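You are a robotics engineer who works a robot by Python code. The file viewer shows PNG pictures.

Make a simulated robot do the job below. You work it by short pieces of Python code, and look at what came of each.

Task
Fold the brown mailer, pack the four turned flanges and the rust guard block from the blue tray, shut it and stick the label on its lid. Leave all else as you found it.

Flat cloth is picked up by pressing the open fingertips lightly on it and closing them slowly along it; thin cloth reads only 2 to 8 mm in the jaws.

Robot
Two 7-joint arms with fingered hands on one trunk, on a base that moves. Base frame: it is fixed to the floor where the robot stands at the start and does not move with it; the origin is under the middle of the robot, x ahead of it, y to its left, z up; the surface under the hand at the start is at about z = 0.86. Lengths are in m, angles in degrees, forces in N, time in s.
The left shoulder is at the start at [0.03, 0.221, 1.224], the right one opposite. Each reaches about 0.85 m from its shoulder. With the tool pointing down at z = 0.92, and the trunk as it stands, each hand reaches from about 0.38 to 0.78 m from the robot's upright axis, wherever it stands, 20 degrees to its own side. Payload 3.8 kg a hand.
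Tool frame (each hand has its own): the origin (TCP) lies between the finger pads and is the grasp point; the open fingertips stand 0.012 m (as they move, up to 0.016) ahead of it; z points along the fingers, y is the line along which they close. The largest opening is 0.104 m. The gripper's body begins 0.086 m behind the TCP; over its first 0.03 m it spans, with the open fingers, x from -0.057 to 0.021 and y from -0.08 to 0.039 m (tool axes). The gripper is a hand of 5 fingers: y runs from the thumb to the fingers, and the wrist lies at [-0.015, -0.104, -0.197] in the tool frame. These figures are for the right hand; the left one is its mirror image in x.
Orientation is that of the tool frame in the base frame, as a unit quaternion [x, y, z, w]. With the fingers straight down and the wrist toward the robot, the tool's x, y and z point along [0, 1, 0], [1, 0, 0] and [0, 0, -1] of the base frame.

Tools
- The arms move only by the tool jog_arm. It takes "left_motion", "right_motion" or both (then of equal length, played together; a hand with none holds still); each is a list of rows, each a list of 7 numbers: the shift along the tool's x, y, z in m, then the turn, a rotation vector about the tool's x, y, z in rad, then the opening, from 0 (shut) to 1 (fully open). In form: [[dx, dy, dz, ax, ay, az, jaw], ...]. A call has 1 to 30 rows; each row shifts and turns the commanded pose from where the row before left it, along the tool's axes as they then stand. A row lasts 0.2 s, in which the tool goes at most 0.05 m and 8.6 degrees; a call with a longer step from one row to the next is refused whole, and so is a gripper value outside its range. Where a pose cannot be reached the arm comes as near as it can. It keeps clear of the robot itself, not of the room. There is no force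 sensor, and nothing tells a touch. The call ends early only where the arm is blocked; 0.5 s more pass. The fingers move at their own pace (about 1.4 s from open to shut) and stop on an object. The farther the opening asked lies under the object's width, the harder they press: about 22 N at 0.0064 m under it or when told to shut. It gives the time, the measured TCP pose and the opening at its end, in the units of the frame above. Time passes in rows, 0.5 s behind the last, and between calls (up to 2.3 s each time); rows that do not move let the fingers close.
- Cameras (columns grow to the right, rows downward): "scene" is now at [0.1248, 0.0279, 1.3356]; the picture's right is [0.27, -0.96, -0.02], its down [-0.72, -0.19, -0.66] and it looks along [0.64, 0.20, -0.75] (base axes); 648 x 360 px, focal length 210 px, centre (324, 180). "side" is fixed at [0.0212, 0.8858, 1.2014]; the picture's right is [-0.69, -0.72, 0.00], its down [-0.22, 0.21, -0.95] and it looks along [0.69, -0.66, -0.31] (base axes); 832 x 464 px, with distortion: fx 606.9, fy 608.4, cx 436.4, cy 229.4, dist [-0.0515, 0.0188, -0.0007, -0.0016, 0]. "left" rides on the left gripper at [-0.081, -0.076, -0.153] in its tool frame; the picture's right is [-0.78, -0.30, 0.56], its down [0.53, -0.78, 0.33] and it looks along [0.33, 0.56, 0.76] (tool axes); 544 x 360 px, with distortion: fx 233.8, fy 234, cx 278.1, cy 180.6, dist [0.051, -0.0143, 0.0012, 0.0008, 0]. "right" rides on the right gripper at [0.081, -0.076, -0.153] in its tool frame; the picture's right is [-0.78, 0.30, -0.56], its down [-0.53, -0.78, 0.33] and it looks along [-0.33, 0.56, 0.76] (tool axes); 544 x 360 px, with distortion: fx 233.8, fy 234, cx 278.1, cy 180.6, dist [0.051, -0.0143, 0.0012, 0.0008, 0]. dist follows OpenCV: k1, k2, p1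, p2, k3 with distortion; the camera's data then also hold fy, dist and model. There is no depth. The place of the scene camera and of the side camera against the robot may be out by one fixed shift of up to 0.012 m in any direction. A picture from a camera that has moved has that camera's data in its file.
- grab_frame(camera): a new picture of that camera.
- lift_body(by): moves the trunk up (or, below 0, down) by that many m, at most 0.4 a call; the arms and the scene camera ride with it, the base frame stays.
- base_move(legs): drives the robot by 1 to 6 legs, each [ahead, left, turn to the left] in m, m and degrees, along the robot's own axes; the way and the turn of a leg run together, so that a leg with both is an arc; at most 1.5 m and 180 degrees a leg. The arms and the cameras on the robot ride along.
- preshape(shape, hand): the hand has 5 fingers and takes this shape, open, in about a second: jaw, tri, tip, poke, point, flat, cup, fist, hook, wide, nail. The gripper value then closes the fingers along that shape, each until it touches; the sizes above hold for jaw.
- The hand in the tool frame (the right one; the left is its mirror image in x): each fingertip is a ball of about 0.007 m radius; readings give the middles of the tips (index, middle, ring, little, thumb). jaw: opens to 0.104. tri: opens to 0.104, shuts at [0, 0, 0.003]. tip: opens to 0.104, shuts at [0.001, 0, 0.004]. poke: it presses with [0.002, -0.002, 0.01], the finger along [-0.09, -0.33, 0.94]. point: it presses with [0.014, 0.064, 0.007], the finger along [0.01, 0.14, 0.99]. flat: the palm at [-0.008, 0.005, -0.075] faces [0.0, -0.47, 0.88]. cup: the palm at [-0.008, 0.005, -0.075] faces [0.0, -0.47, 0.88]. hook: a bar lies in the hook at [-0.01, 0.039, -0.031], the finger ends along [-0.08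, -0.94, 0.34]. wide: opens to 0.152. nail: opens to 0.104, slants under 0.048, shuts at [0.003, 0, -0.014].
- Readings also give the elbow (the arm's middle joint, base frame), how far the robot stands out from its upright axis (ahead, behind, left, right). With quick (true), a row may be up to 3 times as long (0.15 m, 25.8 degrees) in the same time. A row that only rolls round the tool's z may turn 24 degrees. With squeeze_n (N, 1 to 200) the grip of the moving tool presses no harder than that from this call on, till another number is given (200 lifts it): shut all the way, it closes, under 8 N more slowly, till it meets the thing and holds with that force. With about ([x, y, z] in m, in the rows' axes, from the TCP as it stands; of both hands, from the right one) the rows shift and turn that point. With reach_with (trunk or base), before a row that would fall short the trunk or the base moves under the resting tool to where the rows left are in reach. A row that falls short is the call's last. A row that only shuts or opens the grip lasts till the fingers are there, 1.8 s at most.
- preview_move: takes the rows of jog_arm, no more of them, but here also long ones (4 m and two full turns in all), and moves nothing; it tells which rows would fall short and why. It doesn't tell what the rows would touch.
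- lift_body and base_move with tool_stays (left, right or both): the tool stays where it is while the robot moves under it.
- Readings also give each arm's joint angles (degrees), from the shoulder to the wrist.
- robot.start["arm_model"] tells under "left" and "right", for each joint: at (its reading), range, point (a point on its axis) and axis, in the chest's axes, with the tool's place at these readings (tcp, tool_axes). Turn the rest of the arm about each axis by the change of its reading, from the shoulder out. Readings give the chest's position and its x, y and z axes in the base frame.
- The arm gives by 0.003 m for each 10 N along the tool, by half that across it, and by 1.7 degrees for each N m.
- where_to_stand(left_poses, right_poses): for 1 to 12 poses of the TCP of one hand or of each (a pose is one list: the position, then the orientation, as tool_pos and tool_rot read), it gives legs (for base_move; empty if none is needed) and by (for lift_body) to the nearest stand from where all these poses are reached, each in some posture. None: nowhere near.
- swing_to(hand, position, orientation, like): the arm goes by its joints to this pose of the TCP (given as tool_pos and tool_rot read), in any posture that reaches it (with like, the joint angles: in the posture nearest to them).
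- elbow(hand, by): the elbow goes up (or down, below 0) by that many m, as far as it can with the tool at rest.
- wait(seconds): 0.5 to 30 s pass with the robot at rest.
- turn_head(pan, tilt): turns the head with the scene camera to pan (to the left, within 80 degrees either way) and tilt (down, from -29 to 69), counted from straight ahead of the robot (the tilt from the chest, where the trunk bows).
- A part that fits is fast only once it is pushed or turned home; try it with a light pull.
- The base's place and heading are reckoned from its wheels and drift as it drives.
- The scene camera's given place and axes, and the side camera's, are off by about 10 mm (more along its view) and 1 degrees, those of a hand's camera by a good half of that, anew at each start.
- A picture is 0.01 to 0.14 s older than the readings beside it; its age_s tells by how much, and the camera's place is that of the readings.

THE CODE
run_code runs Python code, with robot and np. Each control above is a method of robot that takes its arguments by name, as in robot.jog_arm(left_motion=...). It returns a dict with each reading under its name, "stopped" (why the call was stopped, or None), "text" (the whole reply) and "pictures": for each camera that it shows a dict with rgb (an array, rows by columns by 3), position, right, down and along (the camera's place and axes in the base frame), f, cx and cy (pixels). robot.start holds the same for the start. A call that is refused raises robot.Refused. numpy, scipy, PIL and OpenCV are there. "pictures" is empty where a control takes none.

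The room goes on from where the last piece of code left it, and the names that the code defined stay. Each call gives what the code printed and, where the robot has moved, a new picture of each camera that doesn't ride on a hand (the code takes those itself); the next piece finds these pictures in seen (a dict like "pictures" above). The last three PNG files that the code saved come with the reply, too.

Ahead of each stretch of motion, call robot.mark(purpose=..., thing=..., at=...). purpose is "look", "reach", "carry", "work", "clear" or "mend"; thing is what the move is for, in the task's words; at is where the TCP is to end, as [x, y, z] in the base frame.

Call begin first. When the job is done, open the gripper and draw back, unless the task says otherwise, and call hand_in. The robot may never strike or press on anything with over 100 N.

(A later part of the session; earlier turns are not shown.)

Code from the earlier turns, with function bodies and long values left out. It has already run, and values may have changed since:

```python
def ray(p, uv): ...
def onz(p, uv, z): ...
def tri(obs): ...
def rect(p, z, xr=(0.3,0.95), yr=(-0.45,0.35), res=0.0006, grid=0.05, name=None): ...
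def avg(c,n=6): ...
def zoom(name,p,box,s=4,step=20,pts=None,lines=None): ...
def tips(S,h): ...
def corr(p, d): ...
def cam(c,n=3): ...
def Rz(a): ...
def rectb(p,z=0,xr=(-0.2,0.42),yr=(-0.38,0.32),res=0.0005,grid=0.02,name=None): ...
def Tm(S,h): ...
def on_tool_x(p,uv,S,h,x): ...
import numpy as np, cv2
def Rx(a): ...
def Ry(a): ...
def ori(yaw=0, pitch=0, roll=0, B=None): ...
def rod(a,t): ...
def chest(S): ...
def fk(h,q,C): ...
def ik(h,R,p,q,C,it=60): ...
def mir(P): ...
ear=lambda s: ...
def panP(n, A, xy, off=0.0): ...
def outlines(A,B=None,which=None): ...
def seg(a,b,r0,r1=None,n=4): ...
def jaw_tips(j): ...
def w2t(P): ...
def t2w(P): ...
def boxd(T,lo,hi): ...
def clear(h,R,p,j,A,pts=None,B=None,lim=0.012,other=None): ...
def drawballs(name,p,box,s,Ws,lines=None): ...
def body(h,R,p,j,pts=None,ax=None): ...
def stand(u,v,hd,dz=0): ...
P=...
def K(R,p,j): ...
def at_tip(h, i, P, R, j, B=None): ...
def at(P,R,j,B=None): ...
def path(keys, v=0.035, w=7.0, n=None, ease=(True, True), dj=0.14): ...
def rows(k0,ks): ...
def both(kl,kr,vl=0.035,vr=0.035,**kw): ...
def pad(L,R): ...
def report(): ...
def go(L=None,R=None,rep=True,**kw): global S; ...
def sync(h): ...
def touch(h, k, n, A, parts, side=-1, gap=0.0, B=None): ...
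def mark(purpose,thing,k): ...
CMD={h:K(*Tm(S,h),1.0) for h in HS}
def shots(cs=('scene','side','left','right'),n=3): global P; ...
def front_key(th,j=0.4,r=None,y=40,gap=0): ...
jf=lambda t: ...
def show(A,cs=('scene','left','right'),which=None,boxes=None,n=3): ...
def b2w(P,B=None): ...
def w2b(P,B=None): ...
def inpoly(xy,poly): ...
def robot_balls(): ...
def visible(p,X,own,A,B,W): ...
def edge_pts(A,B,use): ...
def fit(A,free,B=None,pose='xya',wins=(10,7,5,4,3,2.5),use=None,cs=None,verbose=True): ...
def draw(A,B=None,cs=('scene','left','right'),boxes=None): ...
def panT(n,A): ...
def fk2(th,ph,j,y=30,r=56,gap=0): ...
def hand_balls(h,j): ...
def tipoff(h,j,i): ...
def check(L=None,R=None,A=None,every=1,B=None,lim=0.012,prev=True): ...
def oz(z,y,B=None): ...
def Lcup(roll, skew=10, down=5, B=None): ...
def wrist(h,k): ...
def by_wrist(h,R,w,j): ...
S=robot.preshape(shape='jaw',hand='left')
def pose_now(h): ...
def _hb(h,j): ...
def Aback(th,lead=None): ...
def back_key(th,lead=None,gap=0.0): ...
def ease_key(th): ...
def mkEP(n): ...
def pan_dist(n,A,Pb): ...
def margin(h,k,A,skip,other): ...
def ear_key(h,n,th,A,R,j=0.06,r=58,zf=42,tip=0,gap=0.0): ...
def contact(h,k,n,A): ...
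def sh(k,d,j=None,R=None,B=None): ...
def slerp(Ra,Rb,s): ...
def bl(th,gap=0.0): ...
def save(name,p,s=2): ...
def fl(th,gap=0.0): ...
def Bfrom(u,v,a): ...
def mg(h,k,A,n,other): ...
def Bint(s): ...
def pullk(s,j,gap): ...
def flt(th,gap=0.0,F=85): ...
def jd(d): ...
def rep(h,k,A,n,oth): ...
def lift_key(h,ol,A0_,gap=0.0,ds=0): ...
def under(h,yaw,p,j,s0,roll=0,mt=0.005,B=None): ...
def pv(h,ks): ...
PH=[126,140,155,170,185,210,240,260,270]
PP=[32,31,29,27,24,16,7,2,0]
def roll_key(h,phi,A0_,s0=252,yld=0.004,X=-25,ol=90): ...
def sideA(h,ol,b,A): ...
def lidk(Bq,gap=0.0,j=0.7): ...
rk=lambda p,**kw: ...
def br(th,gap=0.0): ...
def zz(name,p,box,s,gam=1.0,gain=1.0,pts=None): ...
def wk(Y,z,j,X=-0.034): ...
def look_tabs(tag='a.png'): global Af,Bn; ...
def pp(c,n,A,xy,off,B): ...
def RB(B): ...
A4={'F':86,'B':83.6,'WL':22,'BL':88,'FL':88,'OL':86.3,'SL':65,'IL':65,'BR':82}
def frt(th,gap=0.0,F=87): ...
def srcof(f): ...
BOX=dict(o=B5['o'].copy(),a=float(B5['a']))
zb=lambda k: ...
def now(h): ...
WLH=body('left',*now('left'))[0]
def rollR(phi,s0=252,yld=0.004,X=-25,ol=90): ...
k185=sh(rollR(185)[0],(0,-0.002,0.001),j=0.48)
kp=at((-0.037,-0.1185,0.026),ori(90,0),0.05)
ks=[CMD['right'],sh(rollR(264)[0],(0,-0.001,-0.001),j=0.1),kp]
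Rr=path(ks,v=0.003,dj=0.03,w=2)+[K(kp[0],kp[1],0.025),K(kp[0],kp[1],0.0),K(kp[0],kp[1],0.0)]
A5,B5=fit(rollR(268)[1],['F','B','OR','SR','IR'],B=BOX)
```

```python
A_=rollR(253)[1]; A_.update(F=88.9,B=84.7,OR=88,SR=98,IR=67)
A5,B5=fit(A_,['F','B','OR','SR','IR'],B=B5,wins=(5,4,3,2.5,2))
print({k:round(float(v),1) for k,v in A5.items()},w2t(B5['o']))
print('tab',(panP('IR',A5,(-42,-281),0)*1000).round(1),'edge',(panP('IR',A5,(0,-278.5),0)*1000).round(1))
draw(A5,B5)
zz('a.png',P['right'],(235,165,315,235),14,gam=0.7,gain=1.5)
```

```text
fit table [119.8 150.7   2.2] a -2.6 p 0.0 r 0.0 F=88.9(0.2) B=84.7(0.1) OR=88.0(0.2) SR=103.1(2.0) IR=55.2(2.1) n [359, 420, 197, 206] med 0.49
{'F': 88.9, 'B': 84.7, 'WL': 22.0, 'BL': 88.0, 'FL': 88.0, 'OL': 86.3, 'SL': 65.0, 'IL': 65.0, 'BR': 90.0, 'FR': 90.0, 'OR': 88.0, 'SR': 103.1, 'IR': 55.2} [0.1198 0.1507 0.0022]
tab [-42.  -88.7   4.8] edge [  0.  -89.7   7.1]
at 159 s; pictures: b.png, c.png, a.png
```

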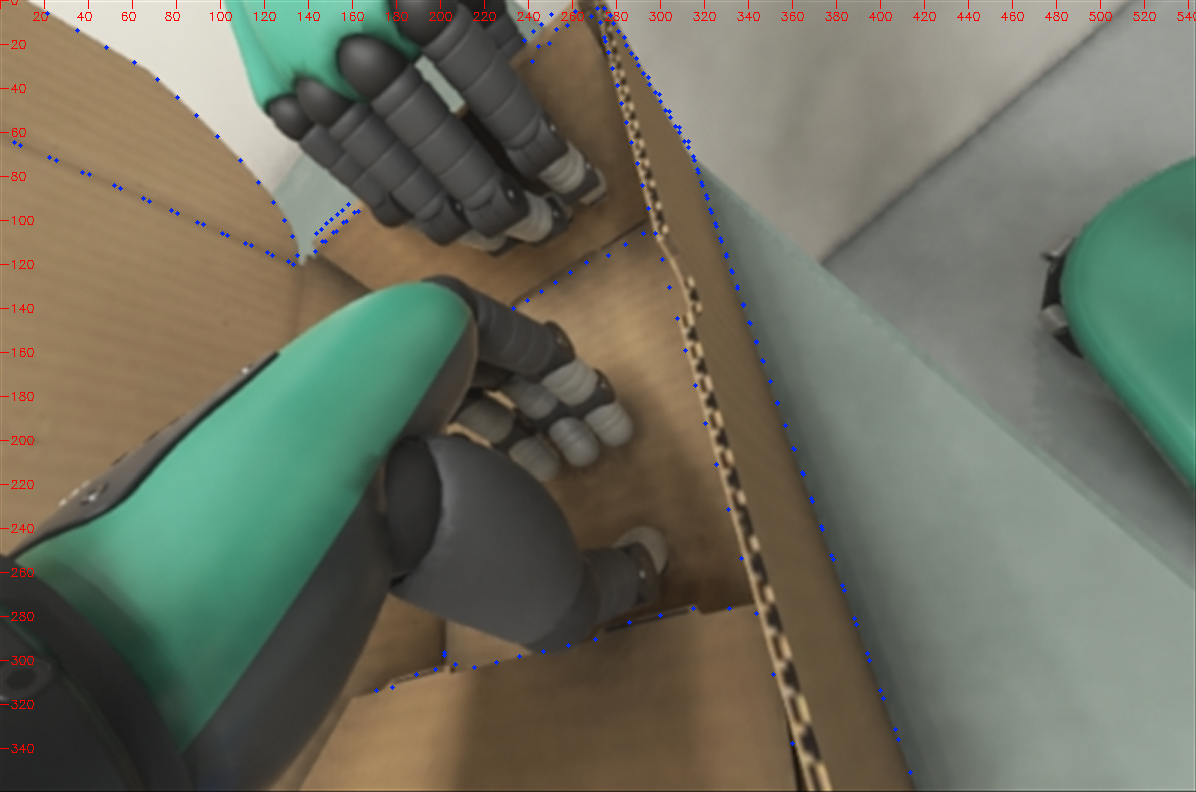

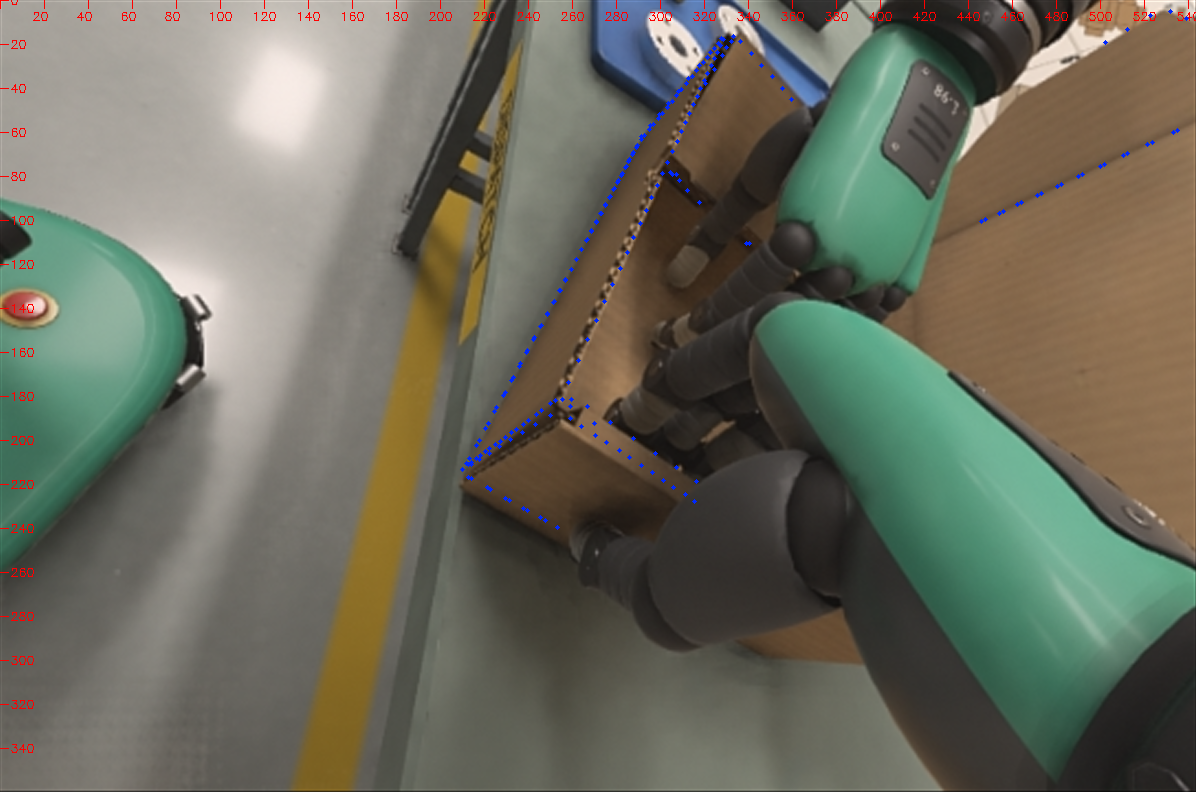

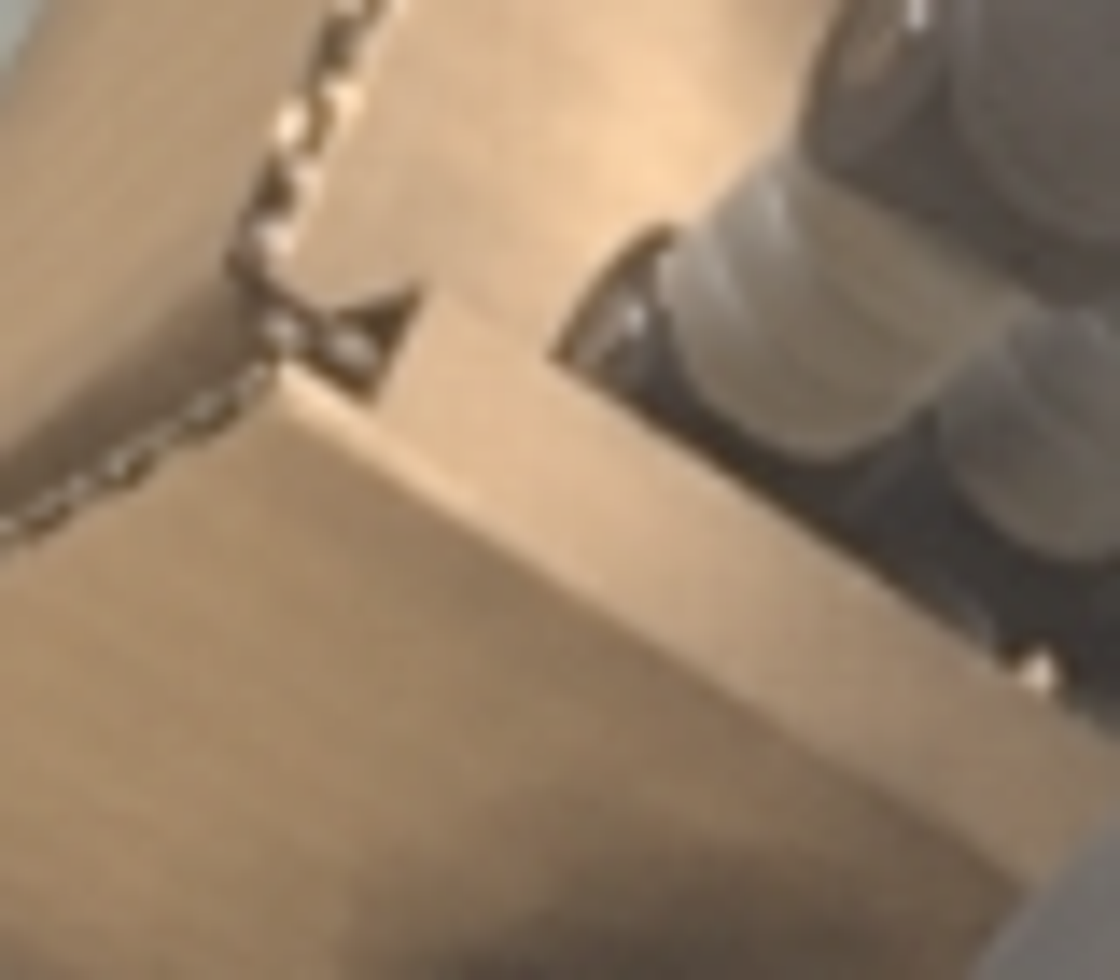

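```python
BOX=dict(o=B5['o'].copy(),a=float(B5['a']))
k1=sh(CMD['right'],(0,0,0.007))
Rr=path([CMD['right'],k1],n=4)+[k1]*2
mark('work','right side wall of the brown mailer (pinch the tabs into their slots)',k1)
go(None,Rr)
print((w2b(tips(S,'right'))*1000).round(1))
shots()
zz('a.png',P['right'],(235,165,315,235),14,gam=0.7,gain=1.5)
zz('b.png',P['left'],(200,40,320,150),10,gam=0.7,gain=1.5)
```

```text
left box [-19.1  15.4  12. ] off cmd (box axes, mm) [ 4.7 -3.4 10.6] 0.4 deg w 0.0363 [99.2, 33.2, -125.4, 76.4, -34.9, 38.8, 107.9] elbow [-0.05  0.49  0.37]
right box [ -36.1 -118.8   35.7] off cmd (box axes, mm) [0.2 2.1 2.7] 0.3 deg w 0.018 [52.9, 24.6, -49.4, 79.5, 78.2, -75.7, -51.3] elbow [-0.28 -0.16  0.2 ]
t 160.9 stopped None chest [-0.0111, 0.0014, 1.2262] [0.0024, -0.0018, -0.0]
[[ -40.5 -105.    32.9]
 [ -25.5 -104.7   33.5]
 [  -8.7 -104.7   36.1]
 [   5.4 -104.3   48. ]
 [ -36.4 -130.2   34.4]]
at 162 s; pictures: scene, side, a.png, b.png
```

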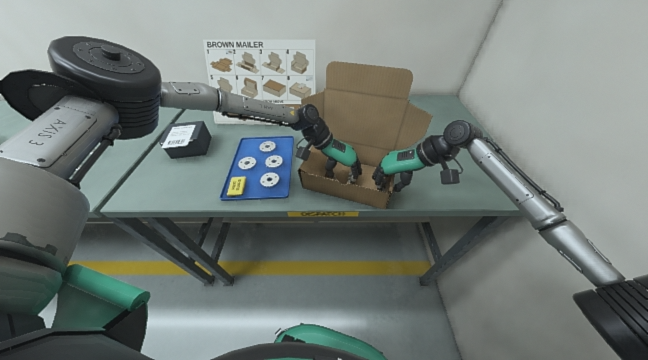

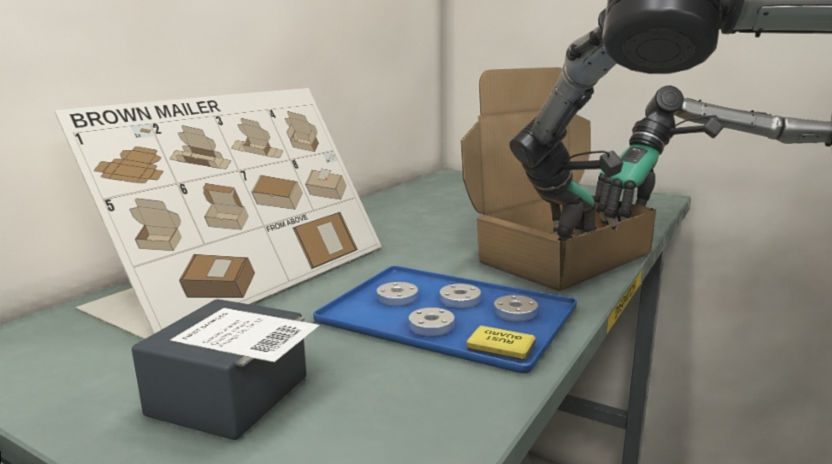

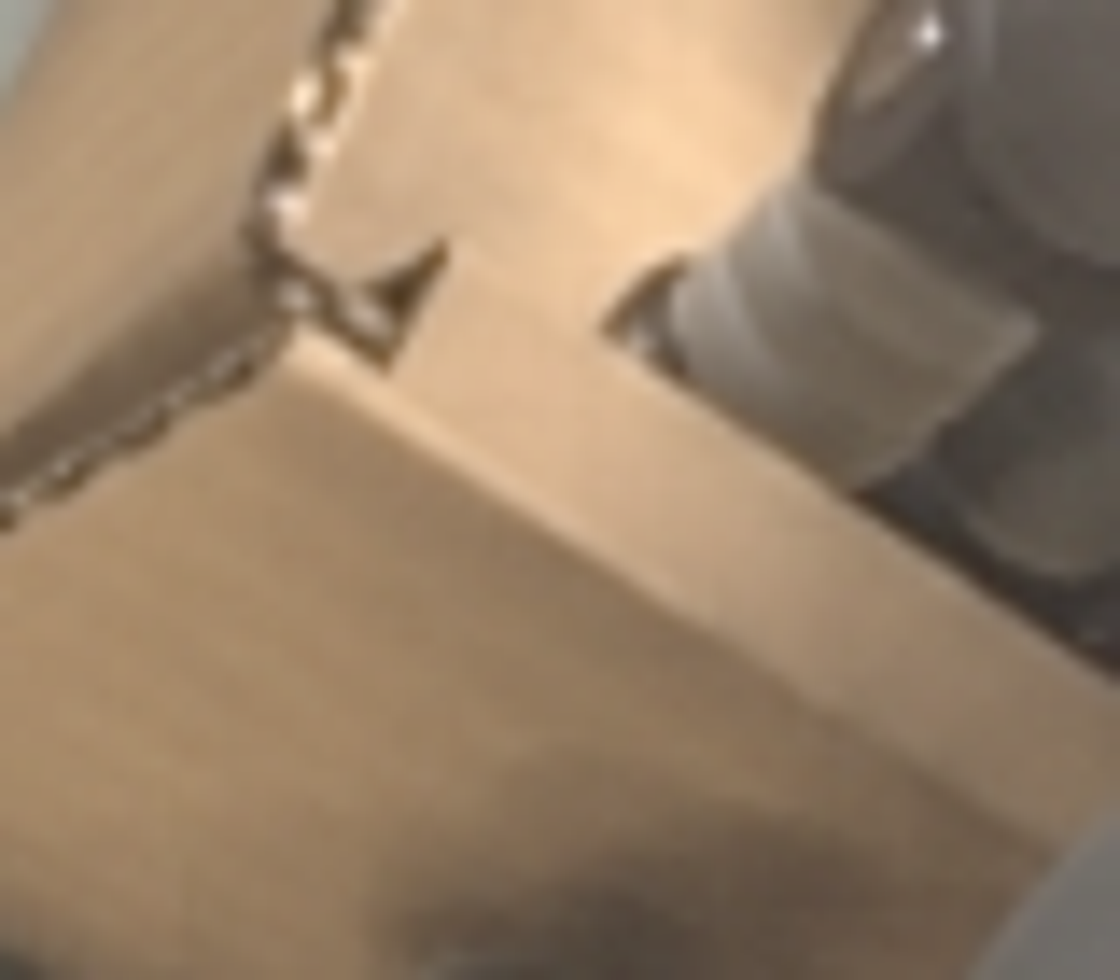

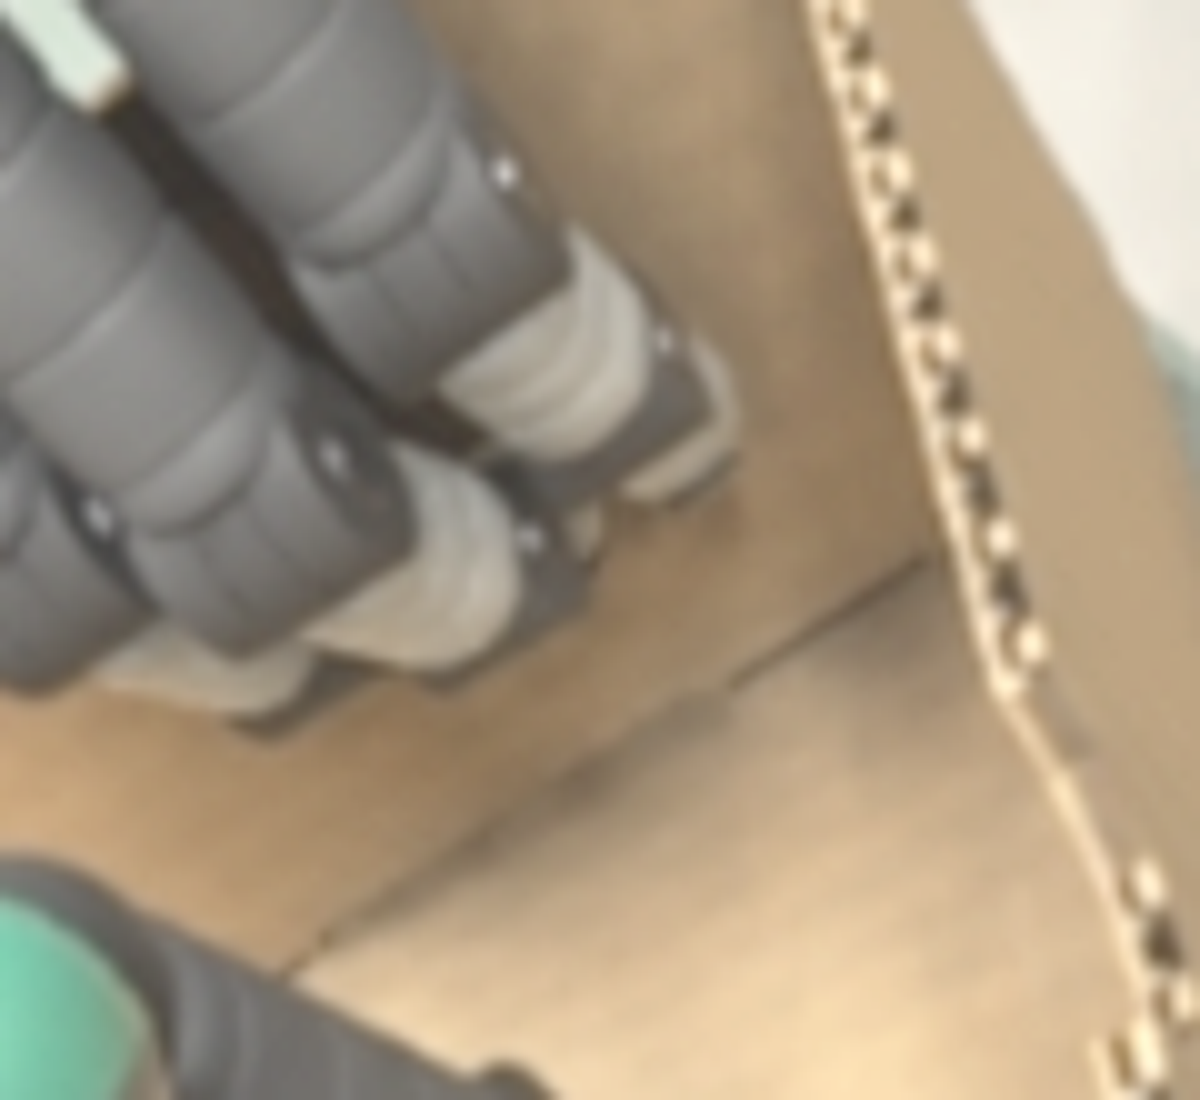

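```python
k1=sh(CMD['right'],(0,0,0.0025),R=ori(90,8))
Rr=path([CMD['right'],k1],n=5)+[k1]
mark('work','right side wall of the brown mailer (pinch the tabs into their slots)',k1)
go(None,Rr)
print((w2b(tips(S,'right'))*1000).round(1))
shots()
zz('a.png',P['right'],(225,155,325,245),11,gam=0.7,gain=1.5)
zz('b.png',P['left'],(200,40,320,150),10,gam=0.7,gain=1.5)
```

```text
left box [-19.7  15.6  12.2] off cmd (box axes, mm) [ 4.1 -3.2 10.8] 0.3 deg w 0.0357 [99.2, 33.2, -125.4, 76.4, -34.9, 38.8, 107.9] elbow [-0.05  0.49  0.37]
right box [ -36.1 -122.2   34.1] off cmd (box axes, mm) [ 0.2 -1.3 -1.4] 0.4 deg w 0.0088 [49.0, 26.1, -45.1, 79.5, 83.8, -73.0, -56.8] elbow [-0.3  -0.16  0.18]
t 163.7 stopped None chest [-0.0117, -0.0005, 1.2259] [0.0024, -0.0018, -0.0]
[[ -42.7 -113.    32.7]
 [ -25.4 -111.3   31.6]
 [  -8.8 -109.9   36.3]
 [   6.6 -111.2   47.1]
 [ -33.9 -130.4   30.7]]
at 164 s; pictures: scene, side, a.png, b.png
```

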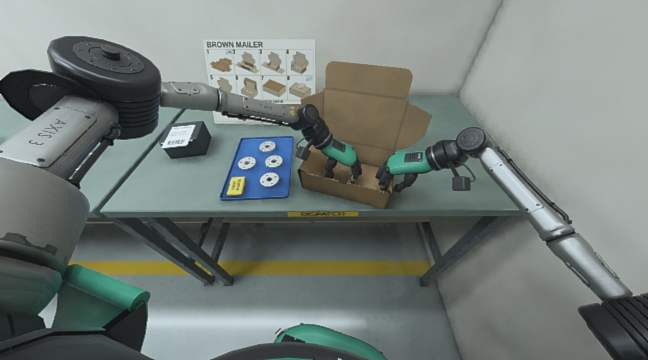

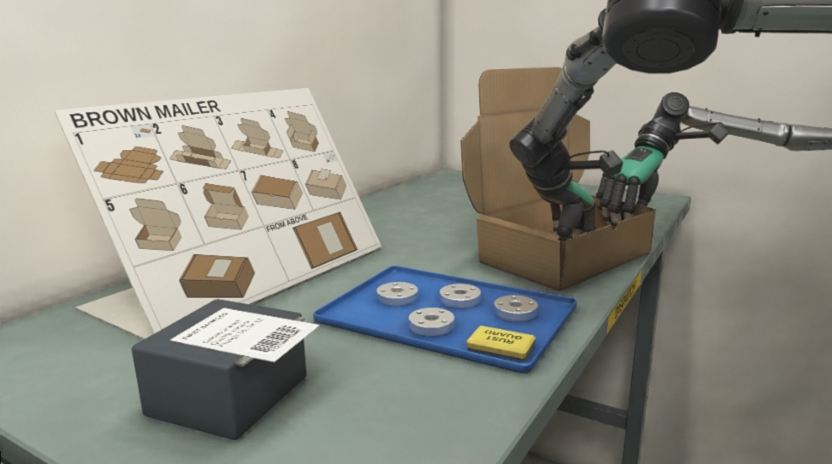

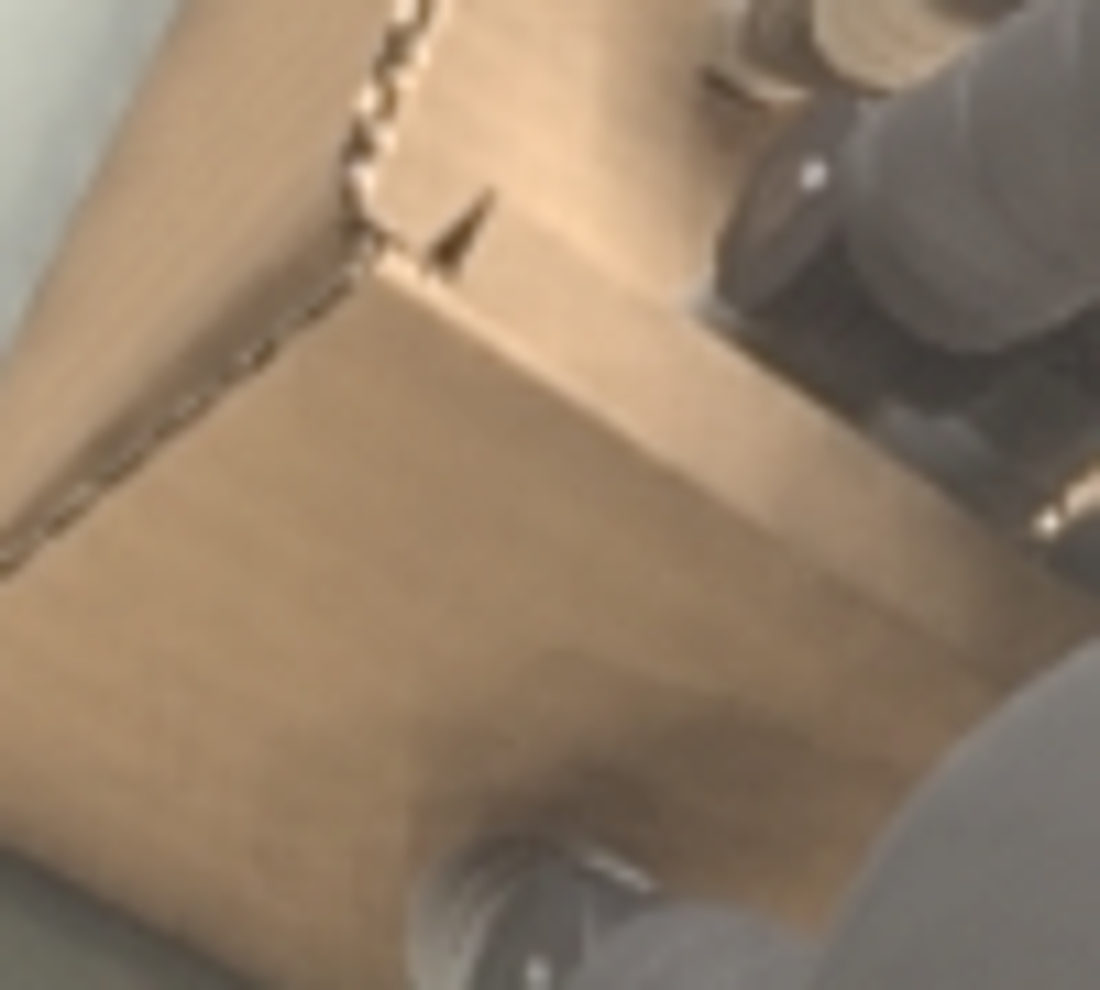

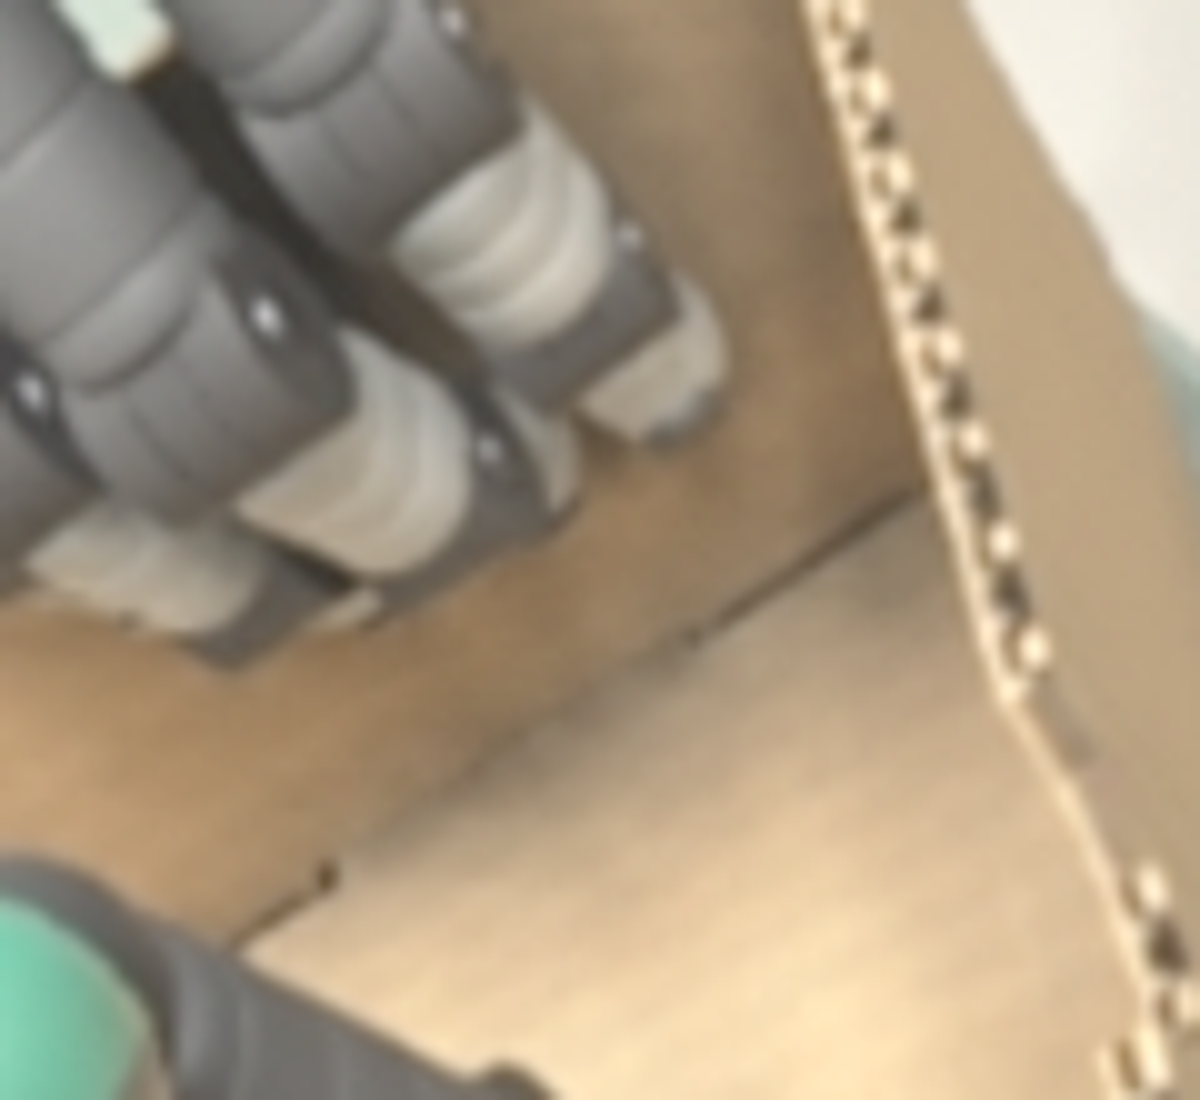

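```python
Pprev=P
k1=sh(CMD['right'],(0,0,-0.008),R=ori(90,1))
Rr=path([CMD['right'],k1],n=5)
mark('work','right side wall of the brown mailer (press the tabs home)',k1)
go(None,Rr)
print((w2b(tips(S,'right'))*1000).round(1))
shots()
zz('a.png',P['right'],(225,155,325,245),11,gam=0.7,gain=1.5)
zz('b.png',P['left'],(200,40,320,150),10,gam=0.7,gain=1.5)
```

```text
left box [-20.   15.7  12. ] off cmd (box axes, mm) [ 3.8 -3.1 10.6] 0.5 deg w 0.0357 [99.1, 33.2, -125.4, 76.2, -34.9, 38.7, 107.8] elbow [-0.06  0.49  0.37]
right box [ -35.  -122.9   34. ] off cmd (box axes, mm) [ 1.3 -2.   6.5] 0.5 deg w 0.009 [52.0, 24.9, -48.5, 79.6, 78.5, -74.9, -51.9] elbow [-0.28 -0.15  0.2 ]
t 165.1 stopped None chest [-0.0125, -0.0008, 1.2249] [0.0024, -0.0018, -0.0]
[[ -42.2 -113.6   30.5]
 [ -24.5 -114.3   32.2]
 [  -7.3 -112.6   35.4]
 [   6.2 -112.3   46.6]
 [ -35.  -132.8   31.3]]
at 165 s; pictures: scene, side, a.png, b.png
```

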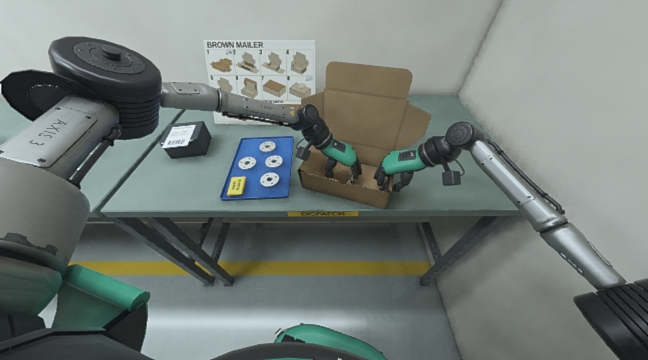

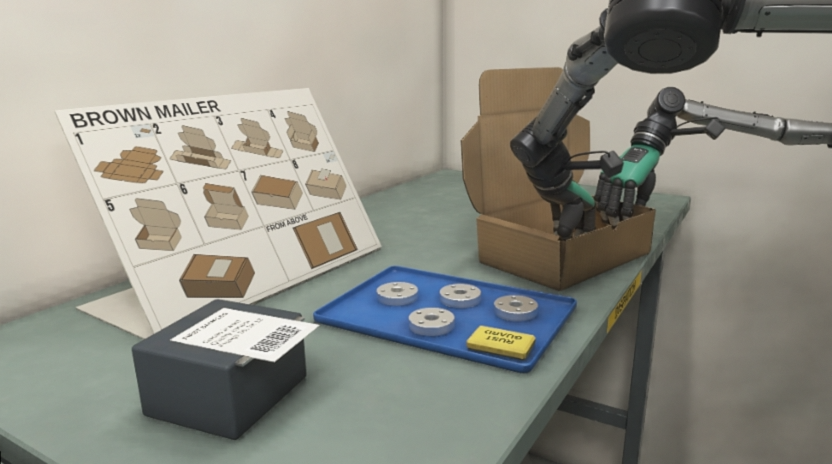

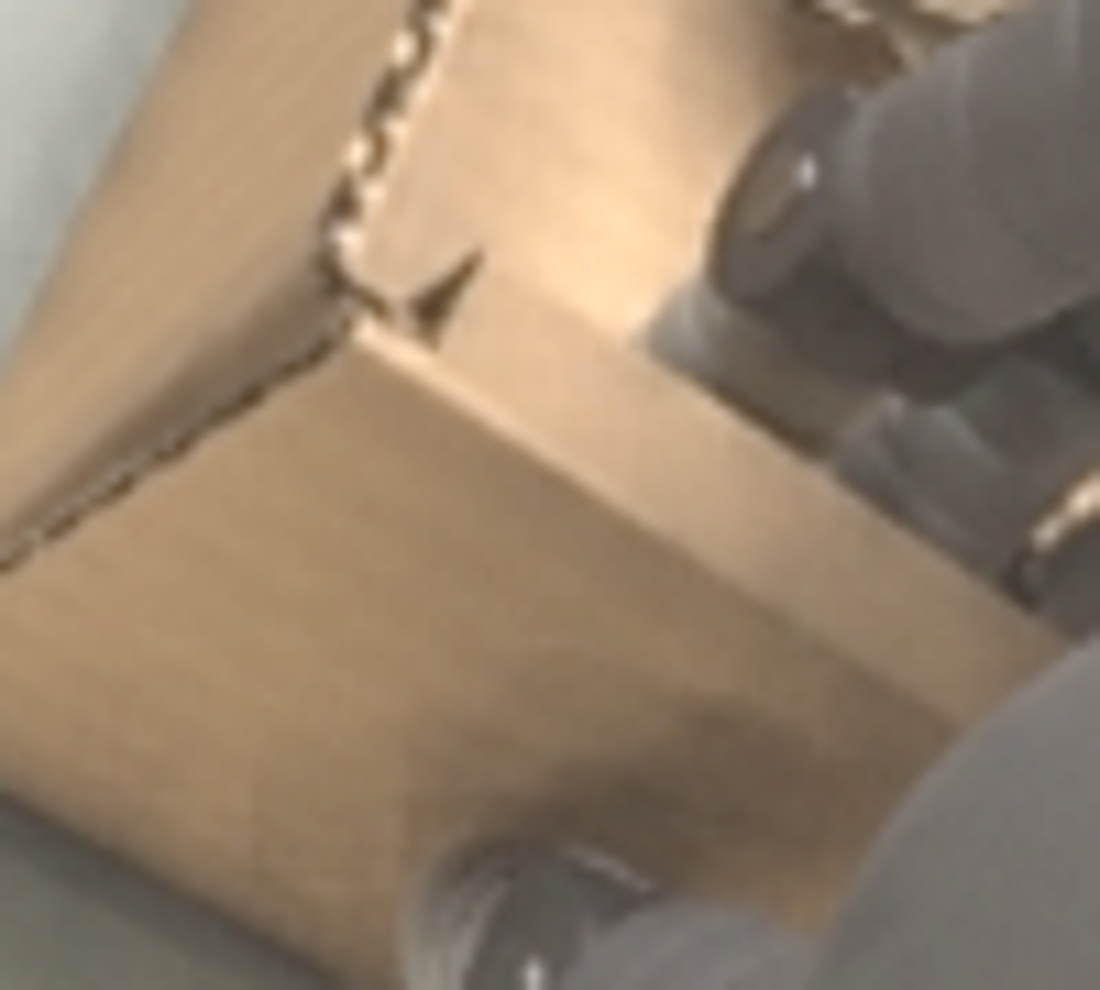

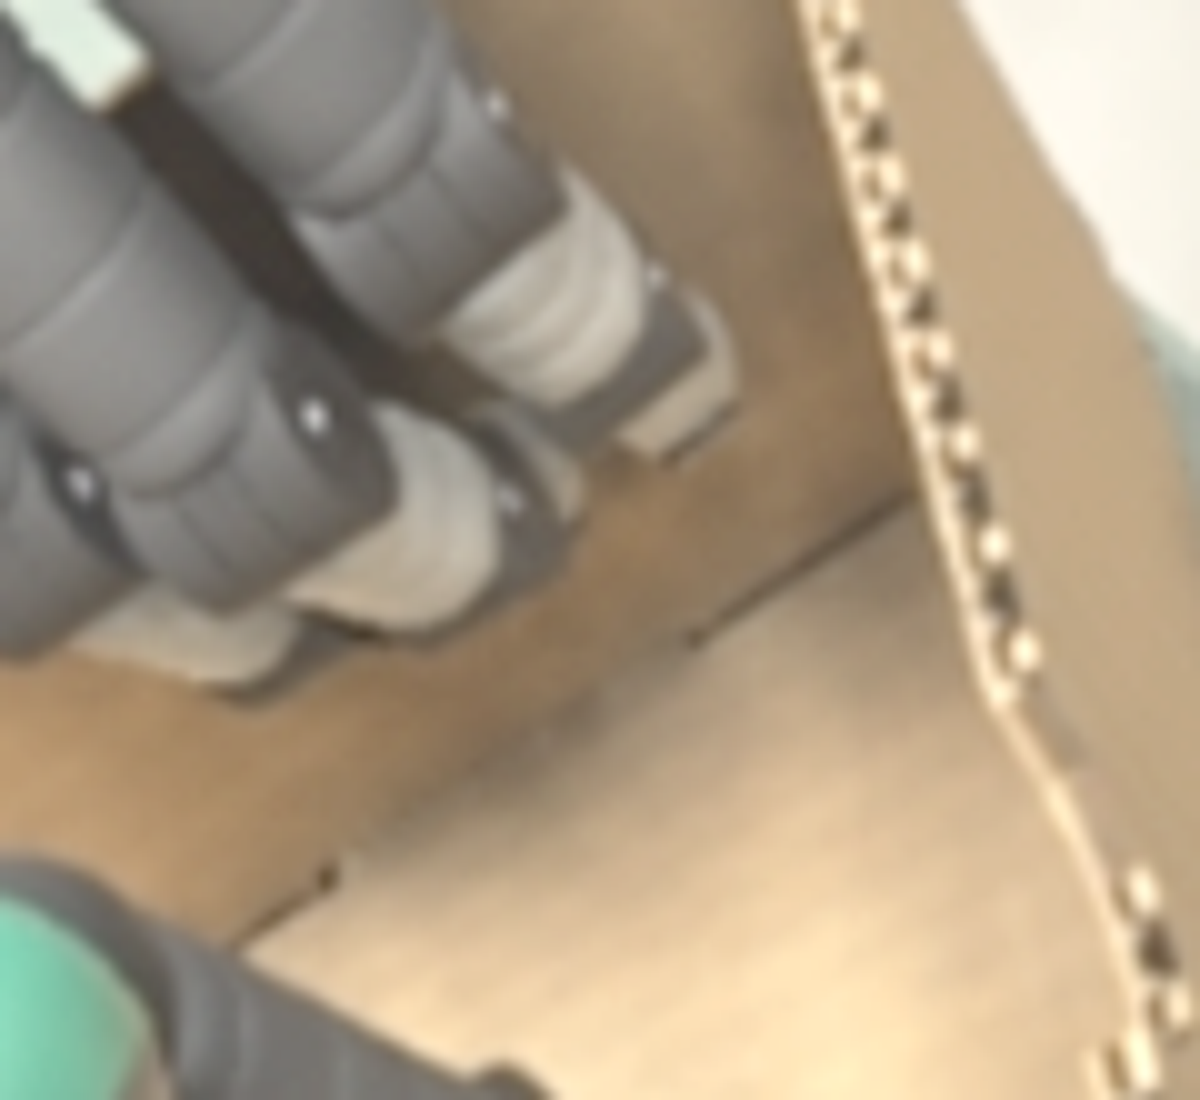

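```python
k1=sh(CMD['right'],(0,0.0,0.005),j=0.2); k2=sh(k1,(0,0.004,0.006),j=0.5)
Rr=path([CMD['right'],k1,k2],n=5)
mark('clear','right side wall of the brown mailer',k2)
go(None,Rr)
print((w2b(tips(S,'right'))*1000).round(1))
shots()
zz('a.png',P['right'],(195,125,355,275),7,gam=0.7,gain=1.5)
zz('b.png',P['left'],(200,40,320,150),10,gam=0.7,gain=1.5)
```

```text
left box [-19.9  15.7  12. ] off cmd (box axes, mm) [ 3.9 -3.1 10.6] 0.3 deg w 0.0357 [99.2, 33.2, -125.4, 76.3, -34.9, 38.8, 107.9] elbow [-0.06  0.49  0.37]
right box [ -36.1 -120.    39.9] off cmd (box axes, mm) [ 0.2 -3.1  1.4] 0.2 deg w 0.051 [52.5, 24.8, -48.5, 80.4, 78.3, -75.6, -50.6] elbow [-0.28 -0.16  0.2 ]
t 167.1 stopped None chest [-0.0113, 0.0006, 1.2257] [0.0024, -0.0018, -0.0]
[[ -41.5  -87.3   36.5]
 [ -25.5  -87.    36.6]
 [  -7.7  -86.7   41.2]
 [   6.3  -85.2   52.5]
 [ -36.3 -154.4   36.6]]
at 167 s; pictures: scene, side, a.png, b.png
```

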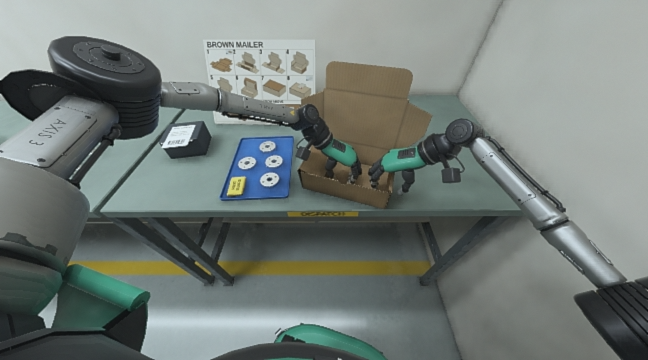

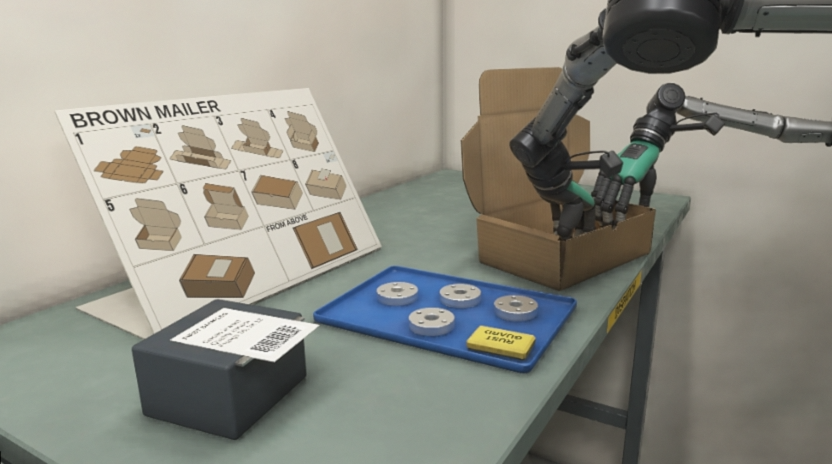

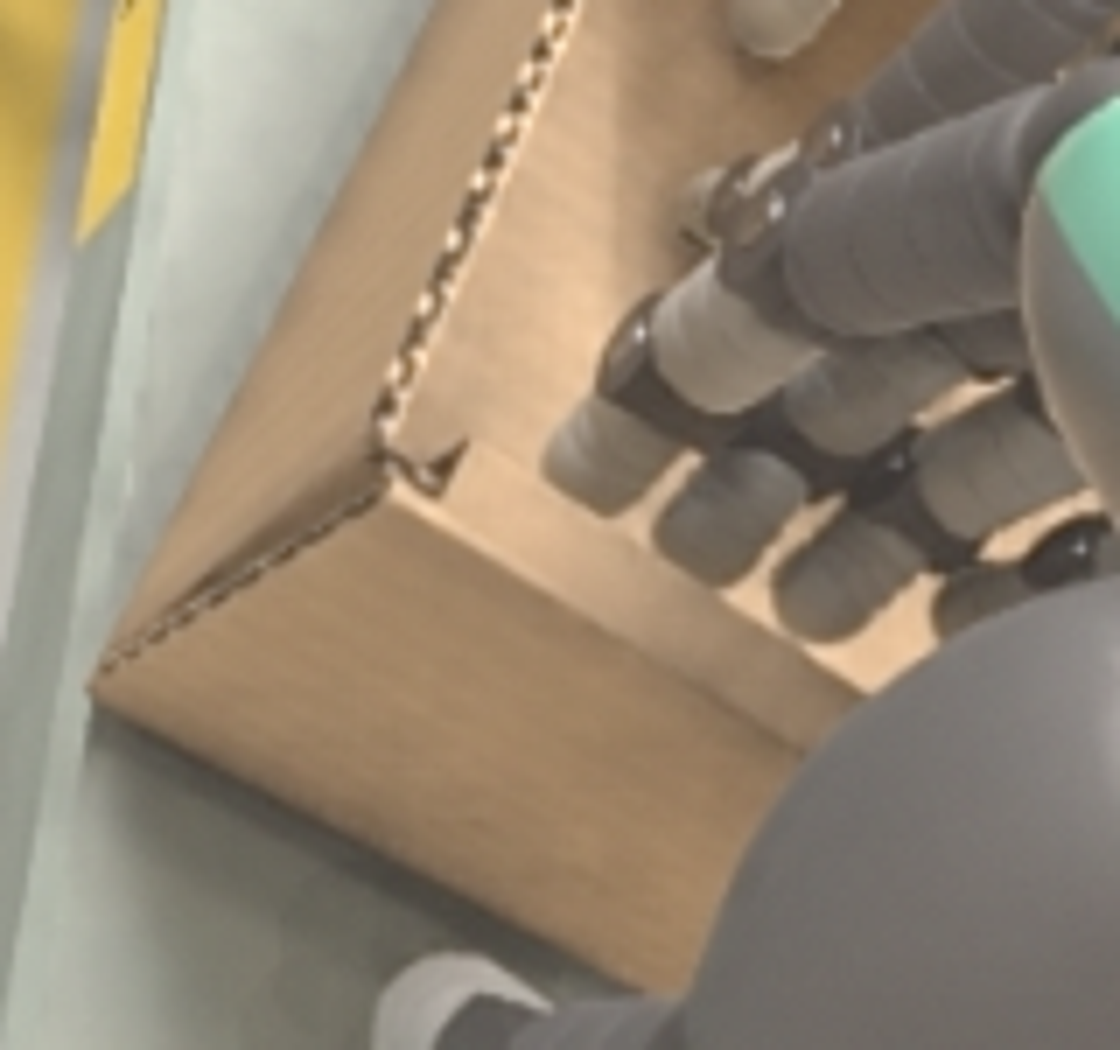

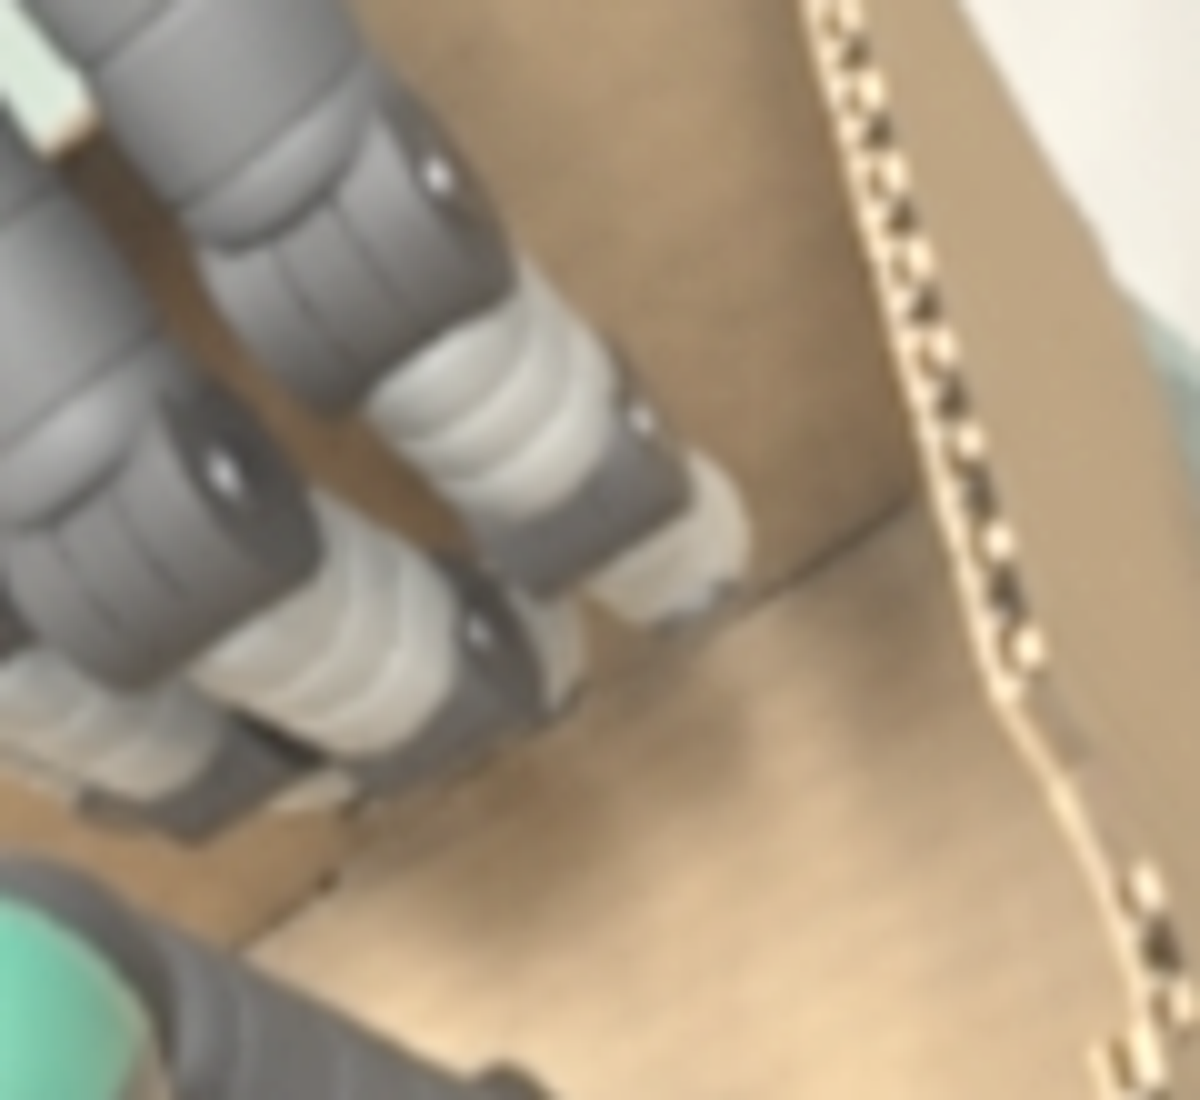

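```python
A4.update(OR=88,SR=90,IR=90,FR=90,BR=90,B=84.7,F=88.9)
for s,i in [(65,65),(50,80),(80,50)]:
    A_=dict(A4,SL=s,IL=i)
    A5,B5=fit(A_,['F','B','OR','OL','SL','IL','WL'],B=BOX,wins=(6,5,4,3,2.5,2))
    print((panP('IL',A5,(0,281),0)*1000).round(1))
draw(A5,B5)
zz('a.png',P['side'],(465,195,585,295),10,gam=0.8,gain=1.5)
```

```text
fit table [119.3 150.6   2.2] a -2.2 p 0.0 r 0.0 F=89.0(0.1) B=85.3(0.1) OR=88.5(0.2) OL=84.1(0.3) SL=47.2(2.0) IL=80.3(2.0) WL=19.1(0.4) n [361, 417, 189, 241] med 0.49
[ 0.  62.3 40.5]
fit table [119.3 150.6   2.2] a -2.2 p 0.0 r 0.0 F=89.0(0.1) B=85.3(0.1) OR=88.5(0.2) OL=84.1(0.3) SL=47.0(2.0) IL=80.5(2.0) WL=19.1(0.4) n [361, 417, 189, 241] med 0.49
[ 0.  62.3 40.5]
fit table [119.3 150.6   2.2] a -2.2 p 0.0 r 0.0 F=88.9(0.2) B=85.3(0.1) OR=88.4(0.2) OL=84.1(0.3) SL=46.6(2.1) IL=80.8(2.1) WL=19.1(0.4) n [361, 417, 189, 239] med 0.49
[ 0.  62.3 40.7]
at 167 s; pictures: b.png, c.png, a.png
```

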